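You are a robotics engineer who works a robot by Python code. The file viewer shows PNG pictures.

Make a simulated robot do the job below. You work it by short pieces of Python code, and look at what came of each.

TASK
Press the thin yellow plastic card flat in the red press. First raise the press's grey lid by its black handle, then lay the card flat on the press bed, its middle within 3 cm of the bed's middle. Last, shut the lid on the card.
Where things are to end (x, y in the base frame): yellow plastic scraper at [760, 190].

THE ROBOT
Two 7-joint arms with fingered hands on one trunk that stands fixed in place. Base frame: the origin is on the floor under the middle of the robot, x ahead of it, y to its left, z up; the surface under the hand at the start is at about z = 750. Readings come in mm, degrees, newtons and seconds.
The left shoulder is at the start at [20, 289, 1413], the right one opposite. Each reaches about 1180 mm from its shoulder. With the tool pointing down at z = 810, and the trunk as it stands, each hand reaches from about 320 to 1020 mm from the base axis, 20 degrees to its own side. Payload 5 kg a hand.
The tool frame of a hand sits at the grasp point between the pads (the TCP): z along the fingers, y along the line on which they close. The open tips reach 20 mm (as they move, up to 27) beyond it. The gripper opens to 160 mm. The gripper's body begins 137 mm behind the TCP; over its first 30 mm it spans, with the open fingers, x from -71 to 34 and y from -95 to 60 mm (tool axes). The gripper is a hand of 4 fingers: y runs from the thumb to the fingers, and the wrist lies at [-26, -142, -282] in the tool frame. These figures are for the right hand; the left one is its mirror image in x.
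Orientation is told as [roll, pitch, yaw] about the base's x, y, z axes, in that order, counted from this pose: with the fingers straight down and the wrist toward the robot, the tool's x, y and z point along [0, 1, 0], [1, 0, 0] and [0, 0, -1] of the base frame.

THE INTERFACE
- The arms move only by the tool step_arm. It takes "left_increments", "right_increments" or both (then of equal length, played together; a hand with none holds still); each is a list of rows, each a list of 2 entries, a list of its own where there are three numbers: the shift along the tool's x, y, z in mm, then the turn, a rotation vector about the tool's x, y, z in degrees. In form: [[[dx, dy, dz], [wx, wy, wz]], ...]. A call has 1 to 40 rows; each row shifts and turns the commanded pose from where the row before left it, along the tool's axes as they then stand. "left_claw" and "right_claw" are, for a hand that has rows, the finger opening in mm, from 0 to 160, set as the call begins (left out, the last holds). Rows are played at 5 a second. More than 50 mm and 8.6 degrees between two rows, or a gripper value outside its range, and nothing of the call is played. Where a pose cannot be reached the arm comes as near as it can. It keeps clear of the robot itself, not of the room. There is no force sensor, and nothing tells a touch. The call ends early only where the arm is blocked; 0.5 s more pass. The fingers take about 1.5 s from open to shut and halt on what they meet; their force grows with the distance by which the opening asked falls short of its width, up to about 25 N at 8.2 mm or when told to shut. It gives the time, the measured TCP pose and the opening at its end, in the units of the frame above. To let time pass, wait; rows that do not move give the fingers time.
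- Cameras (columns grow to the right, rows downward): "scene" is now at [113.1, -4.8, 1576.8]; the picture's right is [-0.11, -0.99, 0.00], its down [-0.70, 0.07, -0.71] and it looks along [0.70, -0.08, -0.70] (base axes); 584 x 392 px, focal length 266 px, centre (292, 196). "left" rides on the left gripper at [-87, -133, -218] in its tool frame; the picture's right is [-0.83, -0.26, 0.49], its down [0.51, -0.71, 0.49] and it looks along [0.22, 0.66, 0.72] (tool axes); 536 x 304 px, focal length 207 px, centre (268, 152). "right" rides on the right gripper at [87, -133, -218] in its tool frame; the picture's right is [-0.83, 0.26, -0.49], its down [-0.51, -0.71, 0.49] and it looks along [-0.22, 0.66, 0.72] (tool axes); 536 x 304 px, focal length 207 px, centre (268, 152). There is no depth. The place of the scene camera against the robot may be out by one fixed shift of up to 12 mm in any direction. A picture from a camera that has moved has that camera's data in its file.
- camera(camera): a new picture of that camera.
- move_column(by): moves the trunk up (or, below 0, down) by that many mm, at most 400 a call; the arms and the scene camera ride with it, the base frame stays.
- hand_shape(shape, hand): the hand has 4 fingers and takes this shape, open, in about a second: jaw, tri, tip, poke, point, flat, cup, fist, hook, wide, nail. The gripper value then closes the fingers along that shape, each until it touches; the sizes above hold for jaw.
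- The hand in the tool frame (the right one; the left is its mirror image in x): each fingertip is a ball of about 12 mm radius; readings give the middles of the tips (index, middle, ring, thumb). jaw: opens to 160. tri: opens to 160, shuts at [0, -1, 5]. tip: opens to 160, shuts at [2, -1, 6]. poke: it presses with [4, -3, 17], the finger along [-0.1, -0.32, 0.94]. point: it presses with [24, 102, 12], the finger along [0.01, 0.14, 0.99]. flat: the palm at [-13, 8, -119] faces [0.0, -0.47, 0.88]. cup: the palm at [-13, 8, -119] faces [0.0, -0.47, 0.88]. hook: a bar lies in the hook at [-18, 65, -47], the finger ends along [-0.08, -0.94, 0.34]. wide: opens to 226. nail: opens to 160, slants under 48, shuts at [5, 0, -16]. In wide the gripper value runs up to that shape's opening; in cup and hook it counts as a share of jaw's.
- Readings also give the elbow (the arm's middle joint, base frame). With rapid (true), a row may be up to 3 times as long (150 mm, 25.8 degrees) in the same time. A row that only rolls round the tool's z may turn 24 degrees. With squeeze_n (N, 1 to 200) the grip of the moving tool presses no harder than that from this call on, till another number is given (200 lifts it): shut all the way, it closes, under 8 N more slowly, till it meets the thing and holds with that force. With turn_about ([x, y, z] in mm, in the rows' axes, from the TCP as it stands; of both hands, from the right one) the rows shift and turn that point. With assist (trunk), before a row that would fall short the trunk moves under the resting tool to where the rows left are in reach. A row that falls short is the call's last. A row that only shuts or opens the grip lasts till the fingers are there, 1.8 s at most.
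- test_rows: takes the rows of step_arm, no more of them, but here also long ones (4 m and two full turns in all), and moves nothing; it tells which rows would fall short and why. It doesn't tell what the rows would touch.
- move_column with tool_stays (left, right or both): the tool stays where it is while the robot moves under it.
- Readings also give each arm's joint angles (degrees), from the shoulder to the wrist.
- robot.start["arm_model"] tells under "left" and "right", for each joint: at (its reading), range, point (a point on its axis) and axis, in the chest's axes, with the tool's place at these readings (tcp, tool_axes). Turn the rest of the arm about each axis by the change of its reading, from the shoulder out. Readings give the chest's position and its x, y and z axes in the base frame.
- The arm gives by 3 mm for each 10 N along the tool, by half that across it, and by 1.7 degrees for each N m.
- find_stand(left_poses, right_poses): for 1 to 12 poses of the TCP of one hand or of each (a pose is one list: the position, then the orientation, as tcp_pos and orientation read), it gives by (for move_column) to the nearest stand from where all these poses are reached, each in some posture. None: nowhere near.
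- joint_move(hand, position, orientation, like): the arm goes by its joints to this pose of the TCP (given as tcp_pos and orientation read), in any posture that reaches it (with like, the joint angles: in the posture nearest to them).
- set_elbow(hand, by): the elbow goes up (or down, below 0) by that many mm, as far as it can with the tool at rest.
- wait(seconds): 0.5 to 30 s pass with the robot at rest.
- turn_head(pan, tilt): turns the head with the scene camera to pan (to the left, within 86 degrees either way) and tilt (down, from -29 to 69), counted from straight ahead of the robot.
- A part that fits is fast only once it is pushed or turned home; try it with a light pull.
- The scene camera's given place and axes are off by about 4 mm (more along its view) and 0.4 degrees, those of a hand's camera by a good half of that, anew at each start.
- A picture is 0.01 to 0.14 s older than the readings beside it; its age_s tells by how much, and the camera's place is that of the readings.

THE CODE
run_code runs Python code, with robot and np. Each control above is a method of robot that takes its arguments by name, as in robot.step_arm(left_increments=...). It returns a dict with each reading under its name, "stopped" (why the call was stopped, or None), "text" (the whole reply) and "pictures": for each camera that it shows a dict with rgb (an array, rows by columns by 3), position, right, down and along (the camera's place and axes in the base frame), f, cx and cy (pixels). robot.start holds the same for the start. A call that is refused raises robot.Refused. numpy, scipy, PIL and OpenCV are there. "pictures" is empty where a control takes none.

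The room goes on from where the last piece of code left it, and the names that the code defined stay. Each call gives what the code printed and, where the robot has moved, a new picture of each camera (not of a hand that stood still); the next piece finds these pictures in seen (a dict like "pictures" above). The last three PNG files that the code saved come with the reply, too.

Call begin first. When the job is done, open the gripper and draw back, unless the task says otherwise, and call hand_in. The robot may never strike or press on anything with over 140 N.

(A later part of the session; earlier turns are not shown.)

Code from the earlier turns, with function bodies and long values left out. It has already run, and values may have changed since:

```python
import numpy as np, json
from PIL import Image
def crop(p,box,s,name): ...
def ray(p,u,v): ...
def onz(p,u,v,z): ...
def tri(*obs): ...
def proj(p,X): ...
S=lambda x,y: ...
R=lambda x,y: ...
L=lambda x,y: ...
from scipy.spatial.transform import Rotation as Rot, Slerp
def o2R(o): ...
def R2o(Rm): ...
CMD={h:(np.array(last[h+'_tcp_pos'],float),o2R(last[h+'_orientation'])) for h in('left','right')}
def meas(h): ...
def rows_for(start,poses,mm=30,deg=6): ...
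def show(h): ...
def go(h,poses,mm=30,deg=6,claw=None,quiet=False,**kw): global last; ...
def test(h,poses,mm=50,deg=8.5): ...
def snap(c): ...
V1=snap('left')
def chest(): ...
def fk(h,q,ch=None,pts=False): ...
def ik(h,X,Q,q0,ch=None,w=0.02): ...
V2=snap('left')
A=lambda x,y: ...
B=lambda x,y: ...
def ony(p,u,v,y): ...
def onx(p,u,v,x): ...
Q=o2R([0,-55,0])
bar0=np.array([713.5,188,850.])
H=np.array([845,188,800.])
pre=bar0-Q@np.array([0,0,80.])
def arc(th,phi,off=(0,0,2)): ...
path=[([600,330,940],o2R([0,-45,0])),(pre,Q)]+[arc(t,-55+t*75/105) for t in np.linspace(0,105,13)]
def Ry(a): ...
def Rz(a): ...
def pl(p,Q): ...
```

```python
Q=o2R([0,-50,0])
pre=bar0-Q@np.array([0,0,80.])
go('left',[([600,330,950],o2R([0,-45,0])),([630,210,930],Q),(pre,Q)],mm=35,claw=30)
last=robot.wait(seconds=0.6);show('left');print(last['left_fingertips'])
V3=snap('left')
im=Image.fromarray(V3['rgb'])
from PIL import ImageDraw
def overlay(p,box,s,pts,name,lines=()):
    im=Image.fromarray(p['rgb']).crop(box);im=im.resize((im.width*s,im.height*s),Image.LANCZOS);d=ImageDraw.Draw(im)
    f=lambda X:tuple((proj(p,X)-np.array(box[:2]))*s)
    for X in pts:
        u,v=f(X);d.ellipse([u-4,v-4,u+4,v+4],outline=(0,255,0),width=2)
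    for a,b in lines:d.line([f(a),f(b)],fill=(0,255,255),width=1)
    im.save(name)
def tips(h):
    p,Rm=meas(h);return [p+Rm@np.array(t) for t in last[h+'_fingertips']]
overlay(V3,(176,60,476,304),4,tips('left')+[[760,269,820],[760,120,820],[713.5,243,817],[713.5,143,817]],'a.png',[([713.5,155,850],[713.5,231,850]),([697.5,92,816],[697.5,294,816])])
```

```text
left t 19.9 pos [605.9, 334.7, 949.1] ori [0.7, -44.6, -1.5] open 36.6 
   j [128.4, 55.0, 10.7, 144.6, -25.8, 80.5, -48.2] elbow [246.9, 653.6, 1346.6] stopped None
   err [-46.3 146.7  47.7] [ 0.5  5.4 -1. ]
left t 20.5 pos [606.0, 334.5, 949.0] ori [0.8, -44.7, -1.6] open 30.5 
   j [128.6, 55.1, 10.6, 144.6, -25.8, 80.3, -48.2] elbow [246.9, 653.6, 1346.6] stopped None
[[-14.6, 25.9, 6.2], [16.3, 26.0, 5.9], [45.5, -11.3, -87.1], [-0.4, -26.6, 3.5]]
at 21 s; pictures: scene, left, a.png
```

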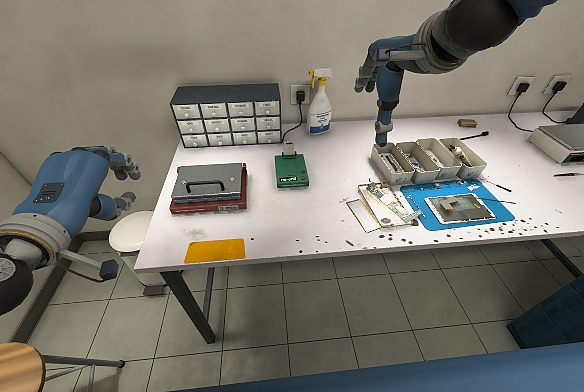

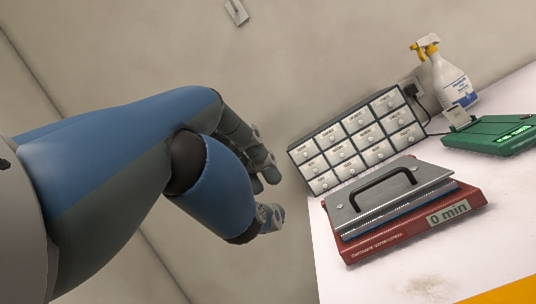

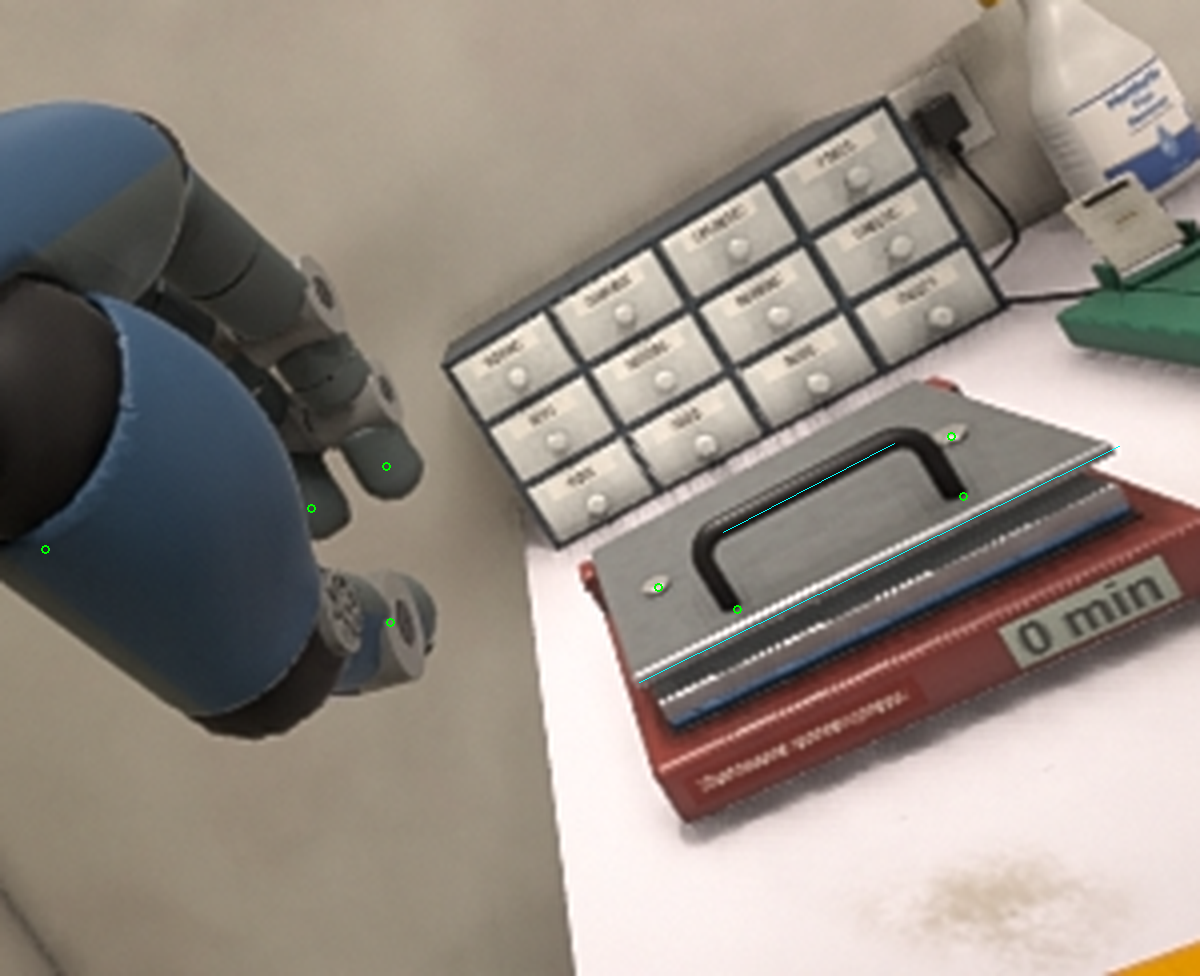

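```python
def go(h,poses,mm=30,deg=6,claw=None,quiet=False,free=True,check=True,**kw):
    global last
    if free: CMD[h]=meas(h)
    rows=rows_for(CMD[h],poses,mm,deg)
    if check:
        t=robot.test_rows(**{h+'_increments':rows[:40]})['text']
        if 'every row is in reach' not in t:
            print('NOT RUN',len(rows),t);return False
    for i in range(0,len(rows),40):
        a={h+'_increments':rows[i:i+40]}
        if claw is not None:a[h+'_claw']=claw
        last=robot.step_arm(**a,**kw)
        if last['stopped'] or 'out of reach' in last['text'] or 'short' in last['text'] or 'blocked' in last['text']:
            print('STOPPED',last['text']);CMD[h]=meas(h);return False
    CMD[h]=(np.array(poses[-1][0],float),poses[-1][1])
    p,Rm=meas(h)
    if not quiet:
        show(h);print('   err',(p-CMD[h][0]).round(1),np.degrees(Rot.from_matrix(Rm@CMD[h][1].T).as_rotvec()).round(1))
    return True
C=lambda x,y:(V3,176+x/4,60+y/4)
print('screwL',tri(A(277,453),B(546,529),C(656,586)))
print('footL',tri(A(369,487),B(682,460),C(728,605)))
print('footR',tri(A(591,358),B(674,360),C(955,493)))
print('lid FL',tri(A(280,572),B(748,513),C(635,677)))
print('bar',onx(*C(810,477),714))
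go('left',[([655,290,915],Q),(pre,Q)],mm=30)
```

```text
screwL (array([760.4, 269.7, 820.9]), [0.9, 0.9, 0.2])
footL (array([714.3, 245.3, 819.5]), [1.1, 0.7, 0.5])
footR (array([713.7, 145.4, 819.6]), [1.9, 1.5, 0.6])
lid FL (array([698.3, 295. , 818.6]), [0.7, 0.5, 0.4])
bar [714.  189.5 853.8]
left t 23.3 pos [650.4, 187.5, 902.3] ori [-0.2, -49.7, -0.1] open 29.7 
   j [101.2, 32.0, 35.0, 133.9, -16.9, 102.2, -47.2] elbow [405.3, 508.6, 1263.0] stopped None
   err [-1.8 -0.5  0.9] [-0.1  0.3 -0.3]
at 23 s; pictures: scene, left
```

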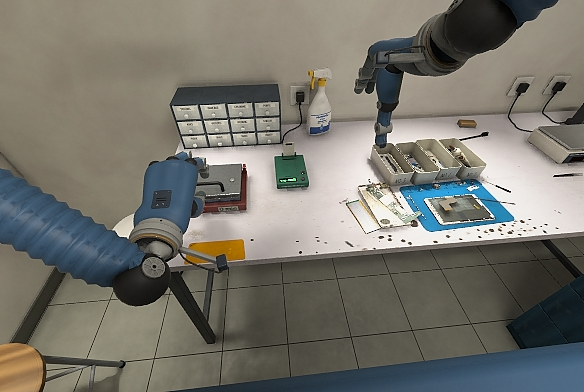

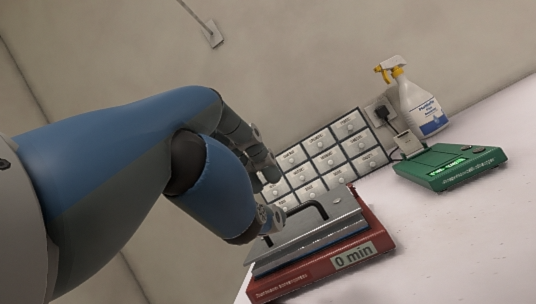

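```python
bar0=np.array([714,192,853.]);H=np.array([843.5,192,802.5])
Q=o2R([0,-50,0])
g=bar0-Q@np.array([0,-2,22.])
go('left',[(g,Q)],mm=20,claw=24)
last=robot.wait(seconds=0.5);show('left')
V4=snap('left')
overlay(V4,(216,130,376,290),7,tips('left')+[[760,269.7,821],[760,121,821],[714,245,819.5],[714,145,819.5]],'a.png',[([714,155,853],[714,231,853]),([698,94,819],[698,295,819])])
test('left',[arc(t,-50+t*70/95) for t in np.linspace(0,95,13)])
```

```text
left t 24.8 pos [697.0, 193.0, 866.4] ori [-0.2, -50.1, 0.5] open 21.7 
   j [98.4, 31.4, 35.5, 125.3, -17.8, 96.7, -45.1] elbow [411.3, 503.1, 1242.0] stopped None
   err [-1.4  1.  -2.3] [-0.1 -0.1  0.3]
left t 25.3 pos [696.9, 193.1, 866.4] ori [-0.2, -50.1, 0.6] open 21.8 
   j [98.4, 31.4, 35.6, 125.3, -17.7, 96.8, -45.1] elbow [411.3, 503.1, 1242.0] stopped None
13 every row is in reach
left fingertips at the last pose, as now bent (base frame): [[927.0, 179.0, 913.0], [927.0, 210.0, 914.0], [925.0, 239.0, 1014.0], [879.0, 194.0, 933.0]]
at 25 s; pictures: scene, left, a.png
```

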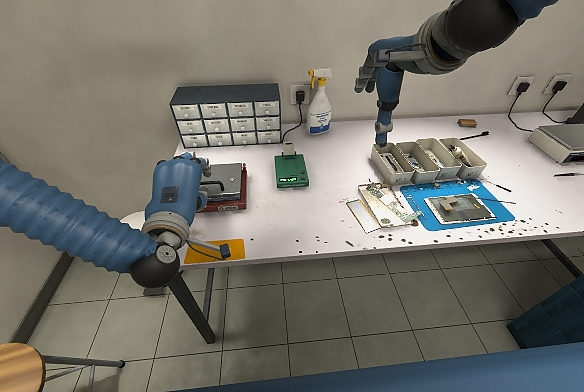

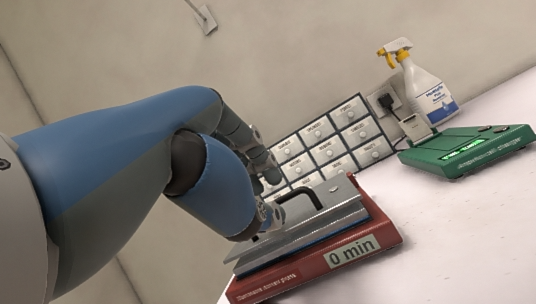

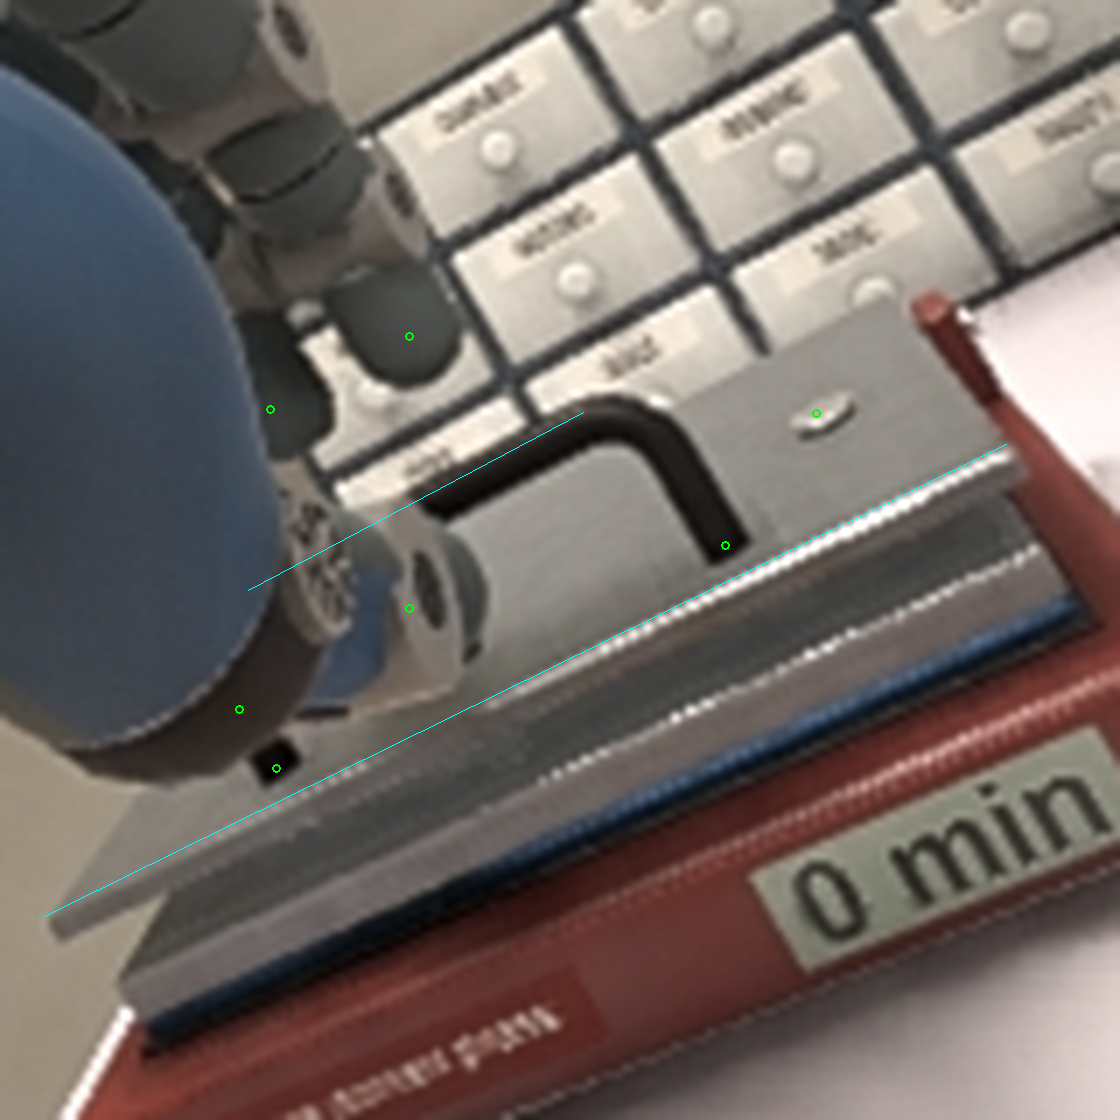

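```python
bar0=np.array([714,192,851.7]);H=np.array([843.5,192,801.5])
g=bar0-Q@np.array([0,-1,2.])
go('left',[(g,Q)],mm=7)
V5=snap('left')
overlay(V5,(216,130,376,290),6,tips('left'),'a.png',[([714,155,851.7],[714,231,851.7]),([698,94,818],[698,295,818])])
def grip(h,w,n=1,**kw):
    global last
    last=robot.step_arm(**{h+'_increments':[[[0,0,0],[0,0,0]]]*n,h+'_claw':w},**kw);show(h);print(last[h+'_fingertips'])
grip('left',0,3,squeeze_n=12)
V6=snap('left')
overlay(V6,(216,130,376,290),6,tips('left'),'b.png',[([714,155,851.7],[714,231,851.7]),([698,94,818],[698,295,818])])
```

```text
left t 26.4 pos [713.8, 191.7, 854.8] ori [-0.3, -50.0, 0.1] open 21.8 
   j [97.5, 30.6, 35.5, 122.2, -18.0, 94.7, -44.0] elbow [414.0, 502.1, 1234.7] stopped None
   err [ 0.7 -0.3  1. ] [-0.2 -0.  -0.1]
left t 28.9 pos [714.1, 190.7, 854.4] ori [-0.6, -50.0, 0.2] open 3.9 
   j [97.4, 30.6, 35.5, 122.0, -18.1, 94.6, -43.8] elbow [413.4, 498.7, 1233.7] stopped None
[[-15.1, 10.1, 7.1], [15.9, 11.8, 4.4], [45.8, -8.0, -102.5], [-0.2, -19.9, 4.5]]
at 29 s; pictures: scene, left, a.png, b.png
```

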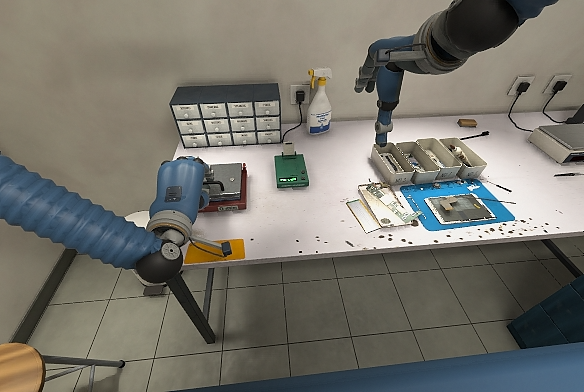

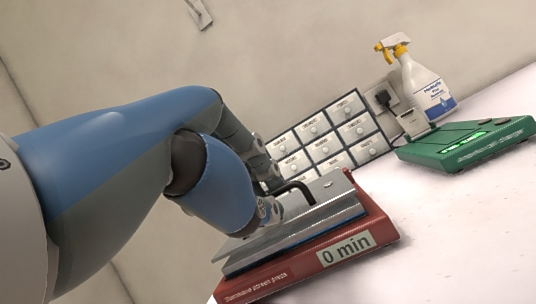

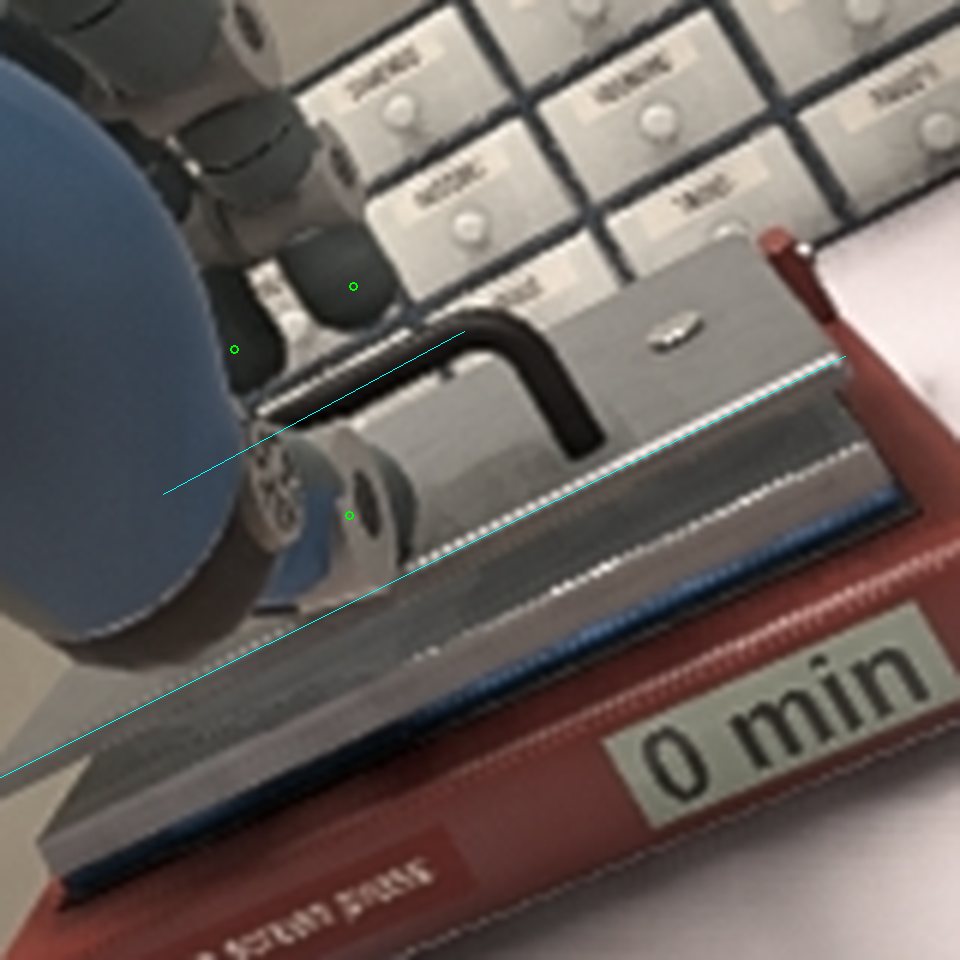

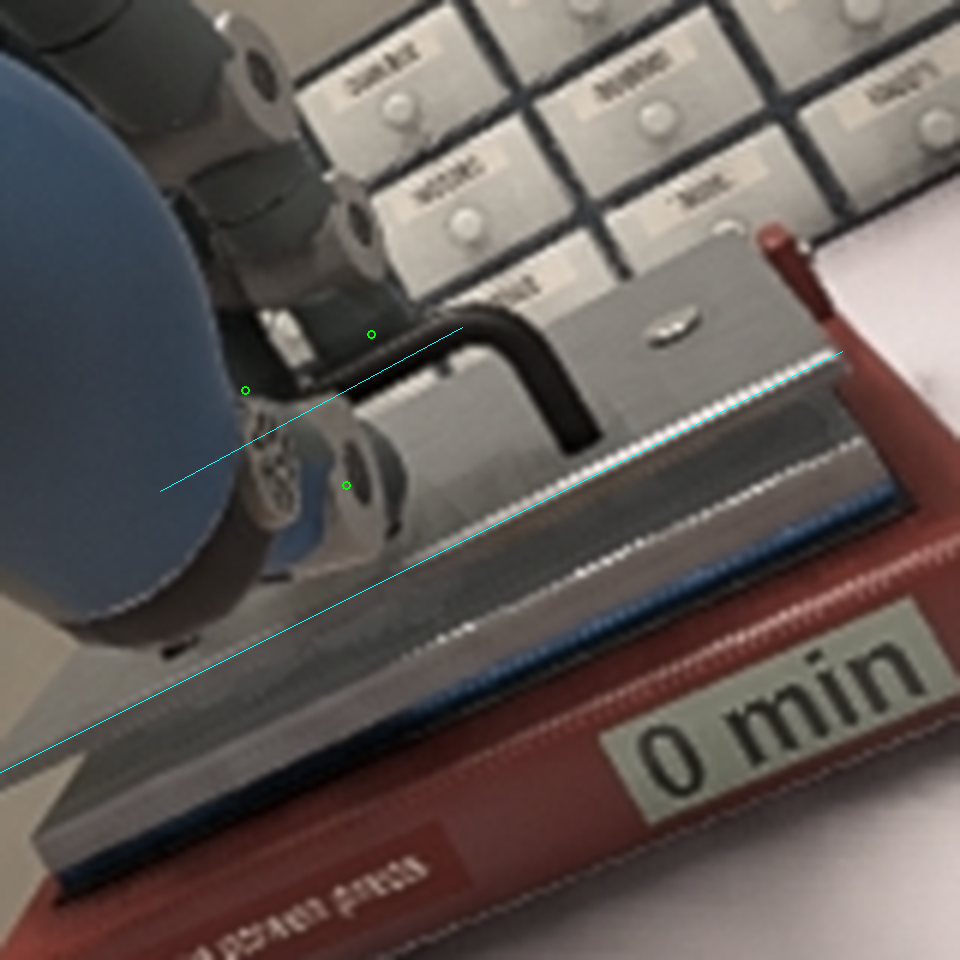

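```python
bar0=np.array([713,191,850.5]);H=np.array([843,191,800.5])
p,Rm=meas('left');OFF=Rm.T@(bar0-p);print(OFF)
phi=lambda t:-50+t*0.78
def lid(t0,t1,step=3,**kw):
    n=int(np.ceil(abs(t1-t0)/step))
    return go('left',[arc(t,phi(t),OFF) for t in np.linspace(t0,t1,n+1)[1:]],mm=12,deg=5,**kw)
lid(0,20,squeeze_n=20,claw=0)
print(last['left_fingertips'])
def lidpt(X,t): return H+Ry(t)@(np.array(X,float)-H)
def lidview(t,name='a.png'):
    V=snap('left')
    overlay(V,(216,110,416,304),5,tips('left')+[lidpt(x,t) for x in([760,121,821],[714,145,819.5])]+[[686,80,783],[686,307,784]],name,[(lidpt(a,t),lidpt(b,t)) for a,b in[([714,155,851.7],[714,231,851.7]),([698,94,818],[698,295,818]),([698,94,818],[845,94,818])]])
    return V
V7=lidview(20)
```

```text
[ 0.32125707 -3.69396227  1.6617571 ]
left t 30.9 pos [739.8, 192.6, 894.3] ori [0.3, -34.3, -0.1] open 1.6 
   j [111.8, 33.6, 39.3, 123.7, 4.9, 73.7, -51.3] elbow [386.0, 521.3, 1331.5] stopped None
   err [-0.3  1.9 -1.1] [0.2 0.1 0.1]
[[-16.3, 6.6, 5.6], [15.5, 7.7, 4.7], [45.0, -7.1, -102.8], [0.3, -22.3, 5.9]]
at 31 s; pictures: scene, left, a.png
```

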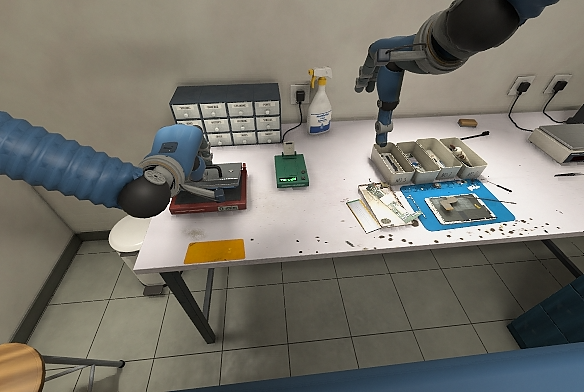

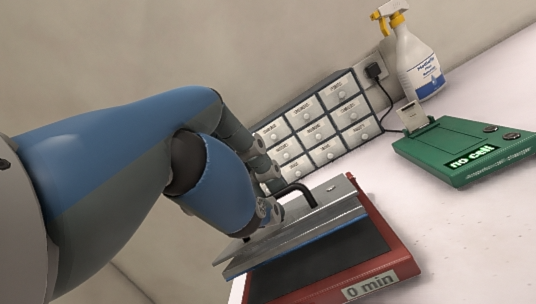

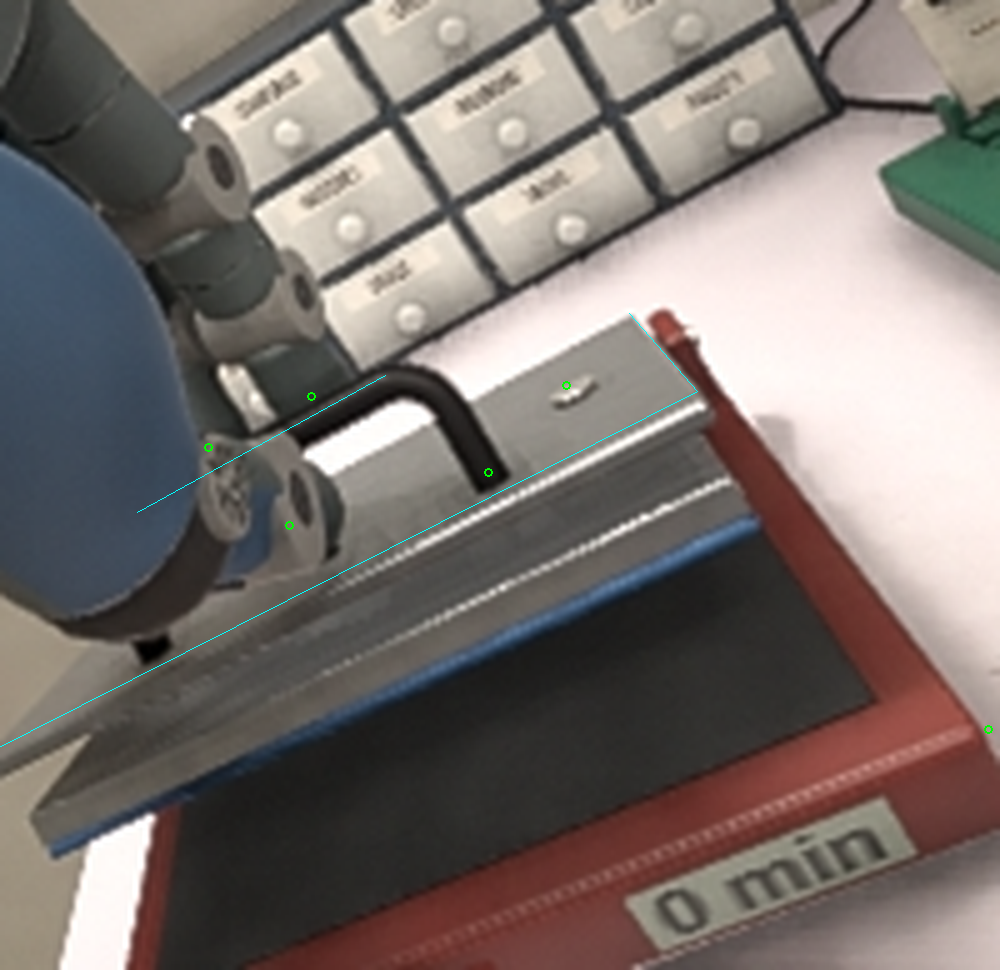

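```python
lid(20,50,free=False)
print(last['left_fingertips'])
V8=lidview(50)
```

```text
left t 33.5 pos [799.6, 192.3, 934.6] ori [0.4, -10.9, -0.1] open 1.6 
   j [125.5, 26.5, 37.6, 104.5, 52.1, 41.1, -78.7] elbow [366.0, 472.4, 1428.0] stopped None
   err [-1.4  1.6  0. ] [ 0.4  0.1 -0. ]
[[-16.1, 8.3, 5.7], [16.5, 9.3, 4.9], [45.0, -7.1, -102.8], [0.3, -22.3, 5.9]]
at 33 s; pictures: scene, left, a.png
```

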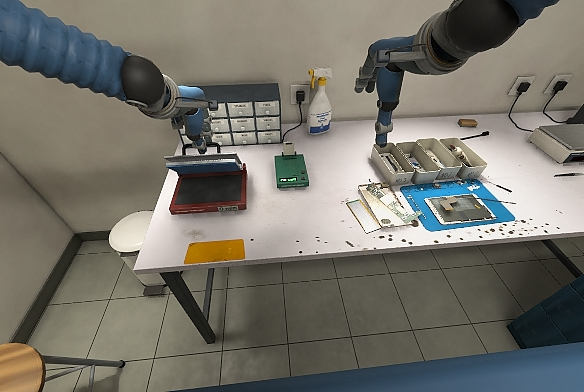

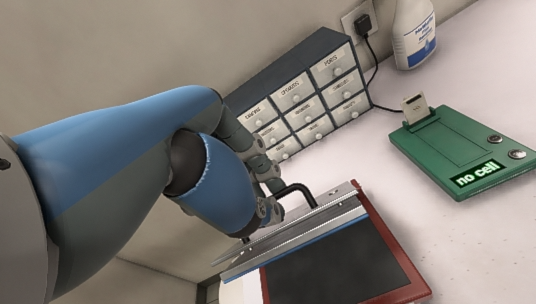

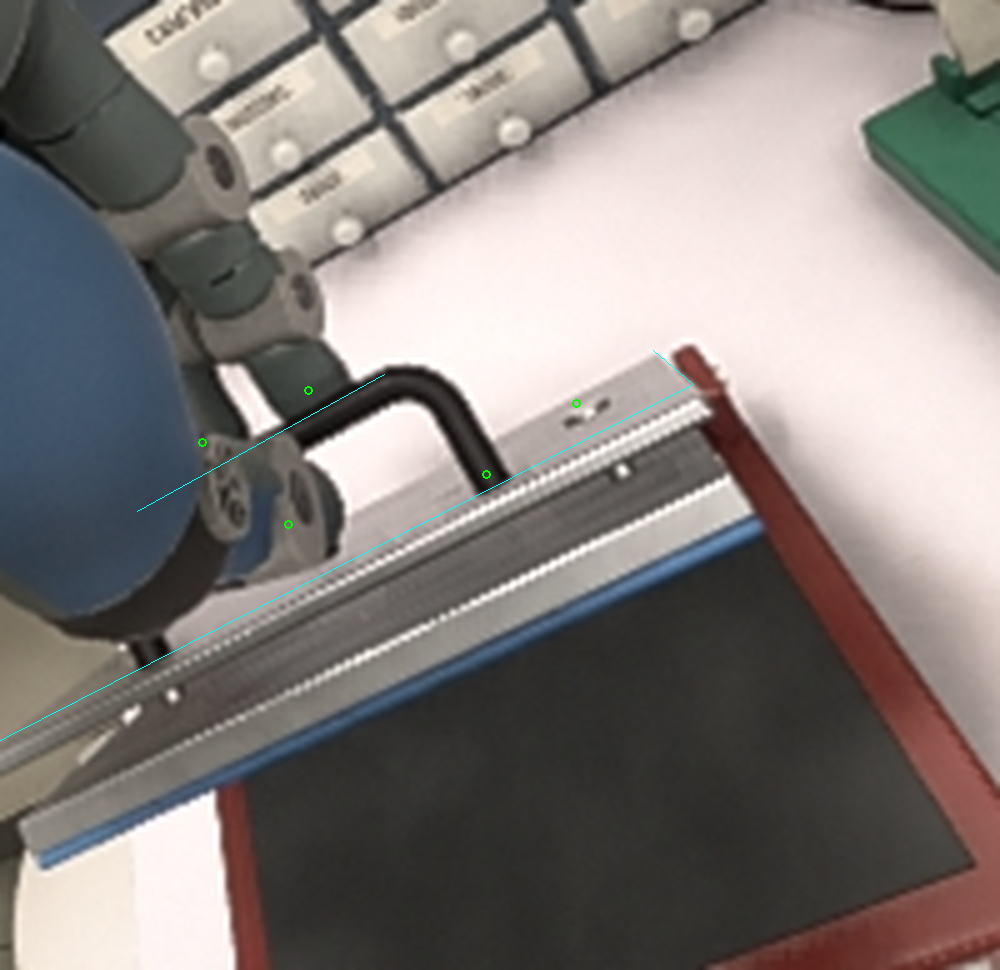

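```python
lid(50,75,free=False)
print(last['left_fingertips'])
V9=lidview(75)
crop(snap('scene'),(140,80,300,240),6,'b.png')
```

```text
left t 36.1 pos [863.7, 188.6, 954.3] ori [0.2, 8.3, 0.0] open 0.3 
   j [117.0, 19.5, 45.5, 71.1, 105.5, 47.1, -133.8] elbow [415.5, 414.5, 1387.0] stopped None
   err [ 2.2 -2.1 14.2] [ 0.2 -0.2 -0. ]
[[-15.5, 5.1, 5.2], [16.0, 5.8, 4.1], [45.0, -7.1, -102.8], [0.5, -11.5, 2.7]]
at 36 s; pictures: scene, left, a.png, b.png
```

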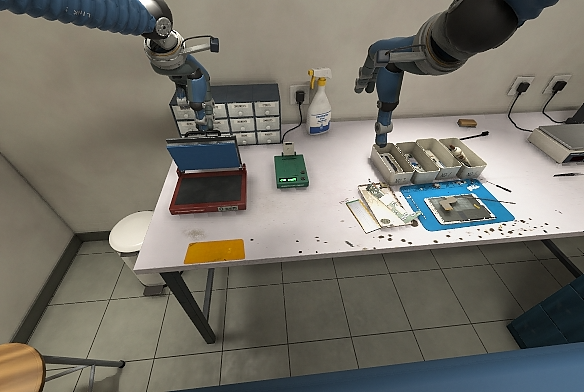

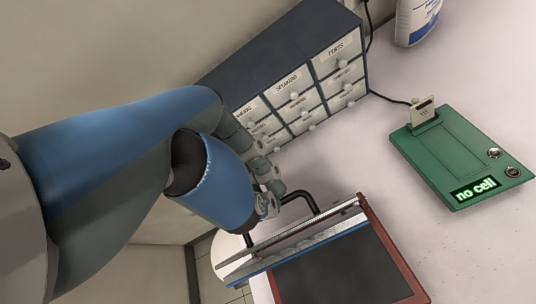

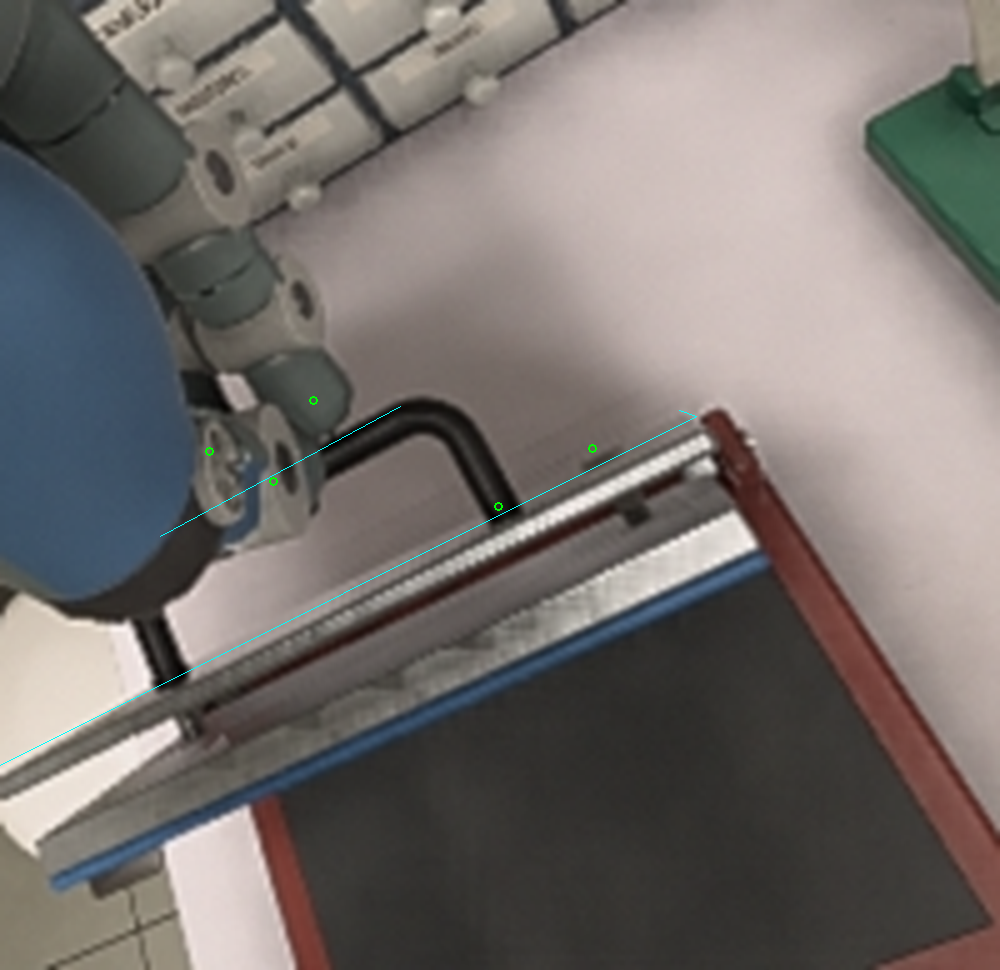

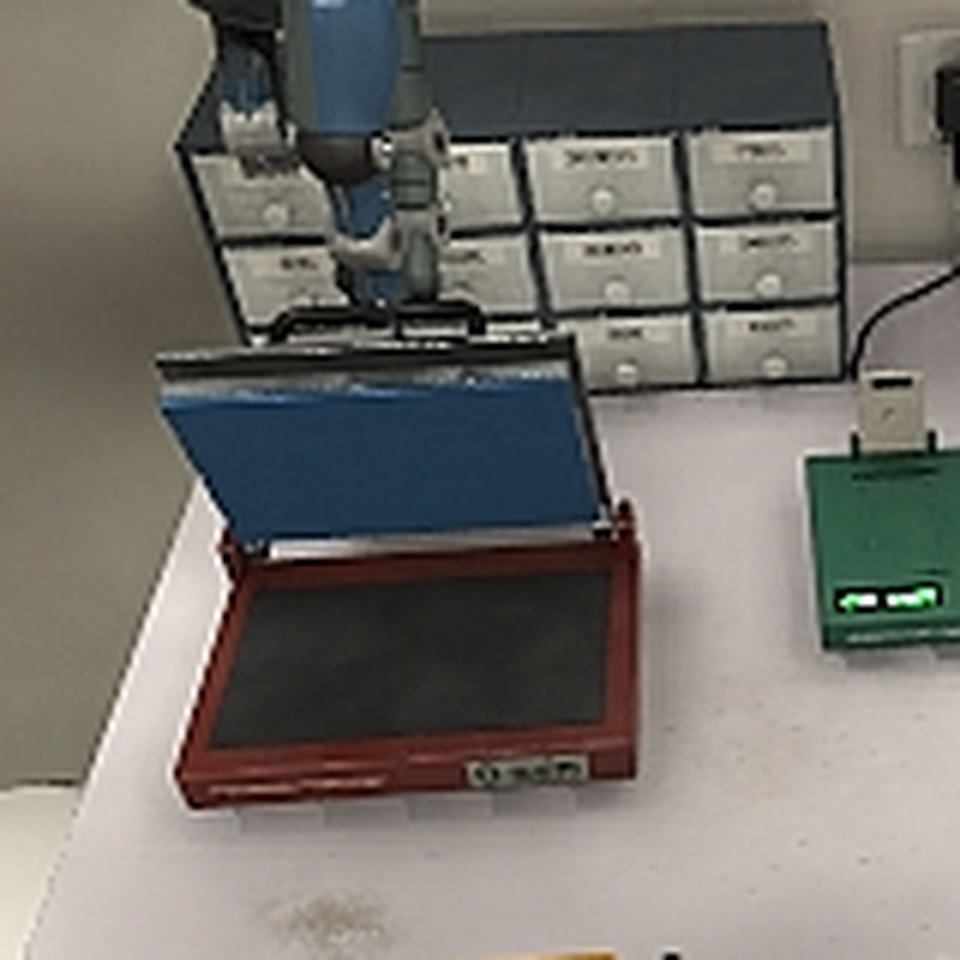

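```python
print(last['text'])
c=CMD['left']
go('left',[(c[0]+np.array([0,0,10.]),c[1])],mm=5,free=False)
print(last['left_fingertips'],last['chest position'])
V10=lidview(73)
```

```text
time: 36.1
left_tcp_pos: [863.7, 188.6, 954.3]
left_orientation: [0.2, 8.3, 0.0]
left_opening: 0.3
left_shape: tri
left_fingertips: [[-15.5, 5.1, 5.2], [16.0, 5.8, 4.1], [45.0, -7.1, -102.8], [0.5, -11.5, 2.7]]
left_joint angles: [117.0, 19.5, 45.5, 71.1, 105.5, 47.1, -133.8]
left_elbow: [415.5, 414.5, 1387.0]
right_tcp_pos: [700.3, -261.1, 1062.3]
right_orientation: [0.3, -15.2, -0.1]
right_opening: 159.7
right_shape: jaw
right_fingertips: [[11.3, 91.5, 4.7], [-18.7, 91.6, 5.8], [-48.2, 92.6, -0.3], [0.2, -93.1, 2.4]]
right_joint angles: [158.4, 11.2, 7.2, 123.7, 29.5, 20.4, -36.5]
right_elbow: [212.3, -371.5, 1608.8]
left joints allow a turn about the tool's z of: [20.0, -70.0]
trunk travel left (down, up): [-213.0, 477.0]
chest position: [8.1, -0.5, 1211.2]
chest axes: [[1.0, -0.0001, -0.007], [0.0001, 1.0, 0.0004], [0.007, -0.0004, 1.0]]
head pan, tilt: [-6.3, 44.4]
left t 37.2 pos [861.2, 189.4, 957.8] ori [0.2, 8.5, 0.1] open 0.6 
   j [118.0, 19.0, 44.3, 71.3, 107.1, 46.8, -134.2] elbow [412.9, 409.7, 1388.5] stopped None
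   err [-0.3 -1.3  7.7] [0.2 0.  0.1]
[[-14.7, 5.1, 5.2], [16.5, 9.6, 5.0], [45.3, -9.6, -93.2], [-0.1, -18.4, 5.6]] [10.0, 0.2, 1209.6]
at 37 s; pictures: scene, left, a.png
```

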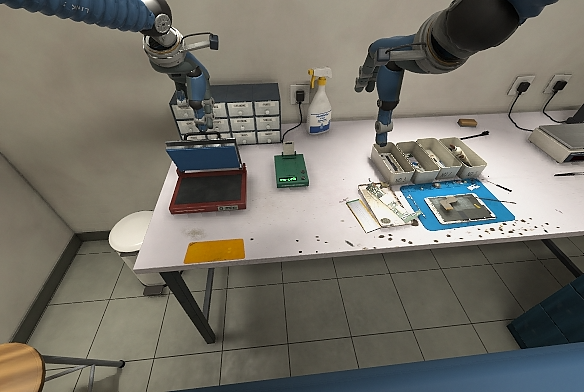

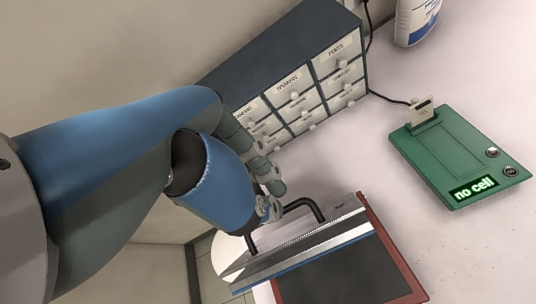

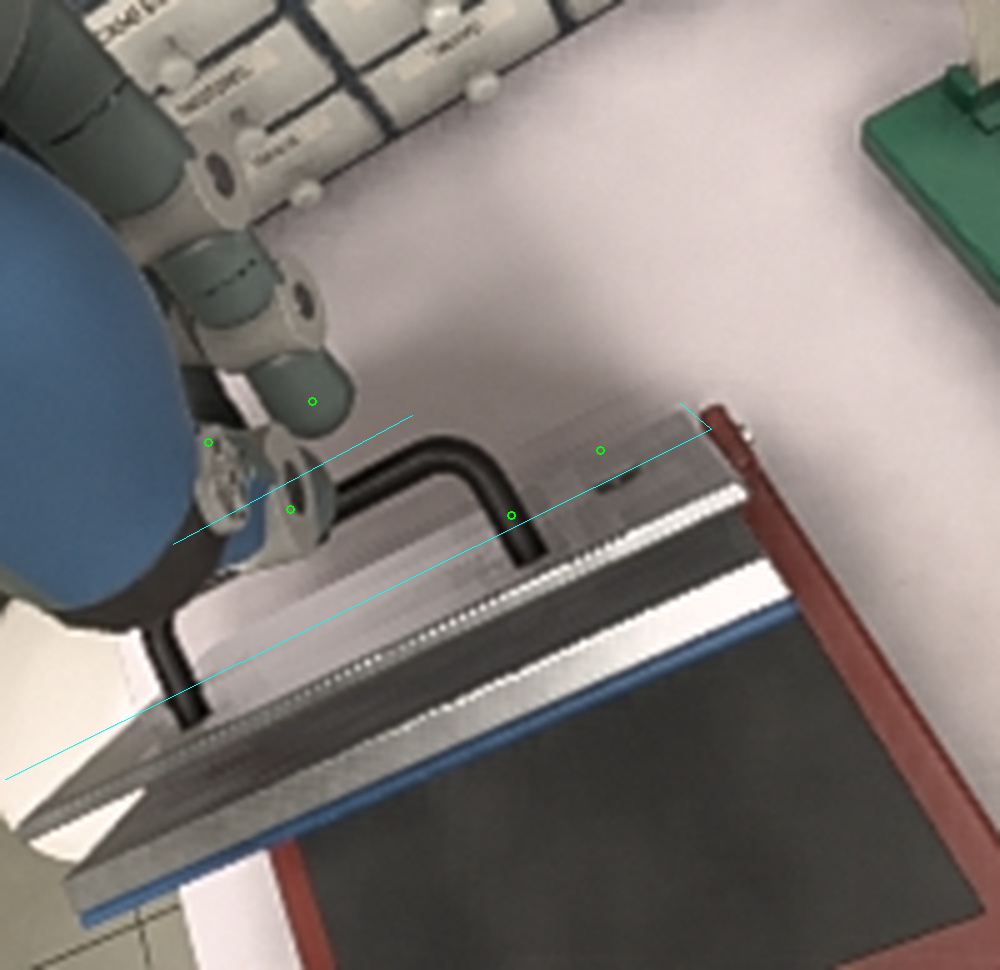

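```python
last=robot.hand_shape(shape='tri',hand='right')
Qg=Rz(35)@o2R([0,-45,0])
pg=np.array([735,150,885.])
pathg=[([690,-130,990],Rz(20)@o2R([0,-30,0])),(pg-Qg@np.array([0,0,90.]),Qg)]
CMD['right']=meas('right')
test('right',pathg+[(pg,Qg)])
```

```text
11 every row is in reach
right fingertips at the last pose, as now bent (base frame): [[780.0, 202.0, 944.0], [798.0, 178.0, 944.0], [707.0, 76.0, 933.0], [680.0, 114.0, 816.0]]
at 38 s; pictures: scene
```

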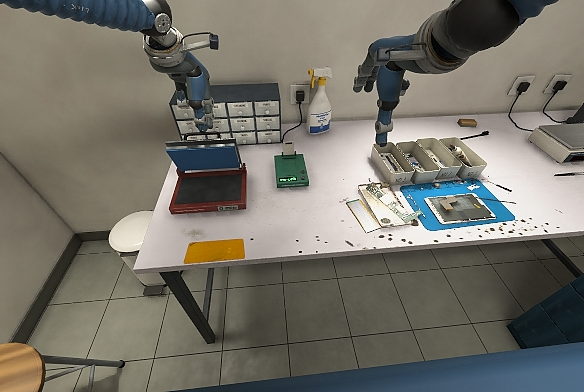

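```python
go('right',pathg,mm=25,claw=4)
show('left');print(last['left_fingertips'])
W1=snap('right')
t=67
overlay(W1,(60,40,340,304),4,tips('left')+tips('right')+[lidpt(x,t) for x in([760,121,821],[714,145,819.5])]+[[686,80,783],[686,307,784],[843,80,800.5]],'a.png',[(lidpt(a,t),lidpt(b,t)) for a,b in[([714,155,851.7],[714,231,851.7]),([698,94,818],[698,295,818]),([698,94,818],[845,94,818])]])
```

```text
right t 42.2 pos [679.6, 114.1, 945.5] ori [-0.1, -44.9, 35.2] open 39.0 
   j [116.2, 7.6, 36.9, 119.1, -14.8, 66.9, -34.2] elbow [431.8, -328.0, 1383.3] stopped None
   err [-3.3  0.6 -3.1] [-0.1  0.   0.1]
left t 42.2 pos [861.2, 189.4, 958.6] ori [0.1, 8.6, 0.1] open 0.7 
   j [118.1, 19.0, 44.4, 71.2, 107.3, 47.0, -134.5] elbow [410.4, 409.6, 1390.8] stopped None
[[-14.5, 5.4, 5.6], [16.5, 9.6, 5.0], [45.3, -9.6, -93.2], [-0.2, -19.1, 5.3]]
at 42 s; pictures: scene, right, a.png
```

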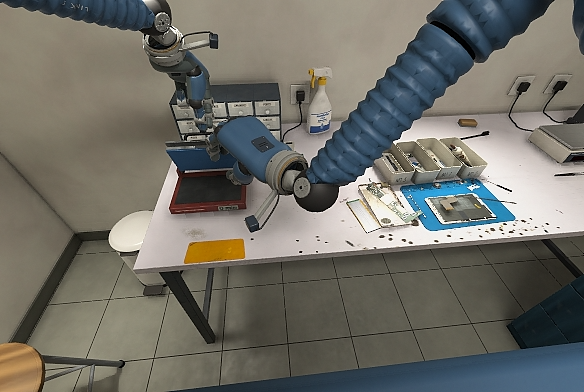

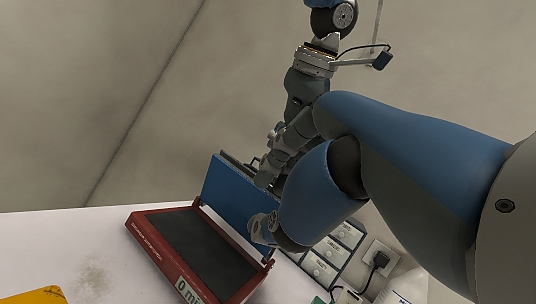

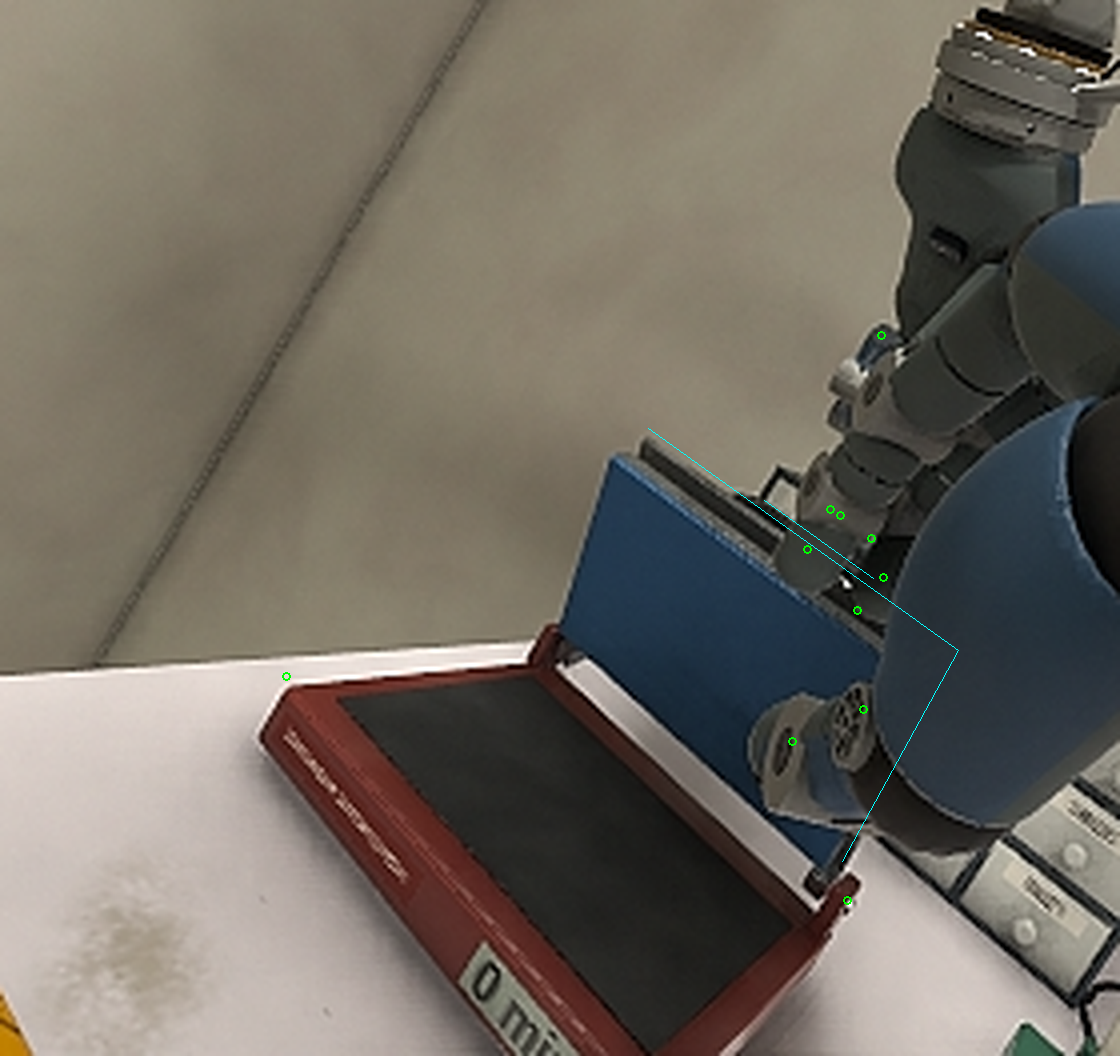

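```python
grip('right',4,1)
go('right',[(pg,Qg)],mm=15)
print(np.round(tips('right')))
c=CMD['left']
go('left',[(c[0]+np.array([0,0,18.]),c[1])],mm=4,free=False)
print(last['left_fingertips'])
V11=lidview(66)
last=robot.wait(seconds=1.5)
V12=lidview(66,'b.png')
```

```text
right t 43.9 pos [679.5, 114.3, 945.3] ori [0.0, -44.8, 35.2] open 5.2 
   j [116.2, 7.7, 36.9, 119.0, -15.0, 66.8, -34.0] elbow [430.4, -328.5, 1379.9] stopped None
[[15.2, 15.2, 6.0], [-15.1, 14.5, 5.5], [-44.8, -10.9, -87.9], [0.3, -16.0, 5.1]]
right t 45.6 pos [733.4, 149.7, 885.8] ori [0.0, -44.8, 35.2] open 5.2 
   j [107.6, 3.1, 36.5, 105.1, -17.6, 62.7, -32.1] elbow [456.3, -293.3, 1317.0] stopped None
   err [-1.6 -0.3  0.8] [-0.1  0.2  0.2]
[[737. 171. 892.]
 [754. 146. 892.]
 [702.  73. 940.]
 [727. 145. 871.]]
left t 47.3 pos [862.2, 190.3, 969.6] ori [0.2, 8.6, 0.0] open 0.0 
   j [118.8, 19.2, 44.8, 71.5, 107.5, 47.8, -134.7] elbow [408.3, 412.9, 1397.4] stopped None
   err [ 0.7 -0.4  1.5] [ 0.2  0.1 -0. ]
[[-14.9, 5.8, 5.6], [15.9, 6.0, 4.3], [45.5, -9.1, -98.9], [-0.1, -10.1, 3.3]]
at 49 s; pictures: scene, right, left, a.png, b.png
```

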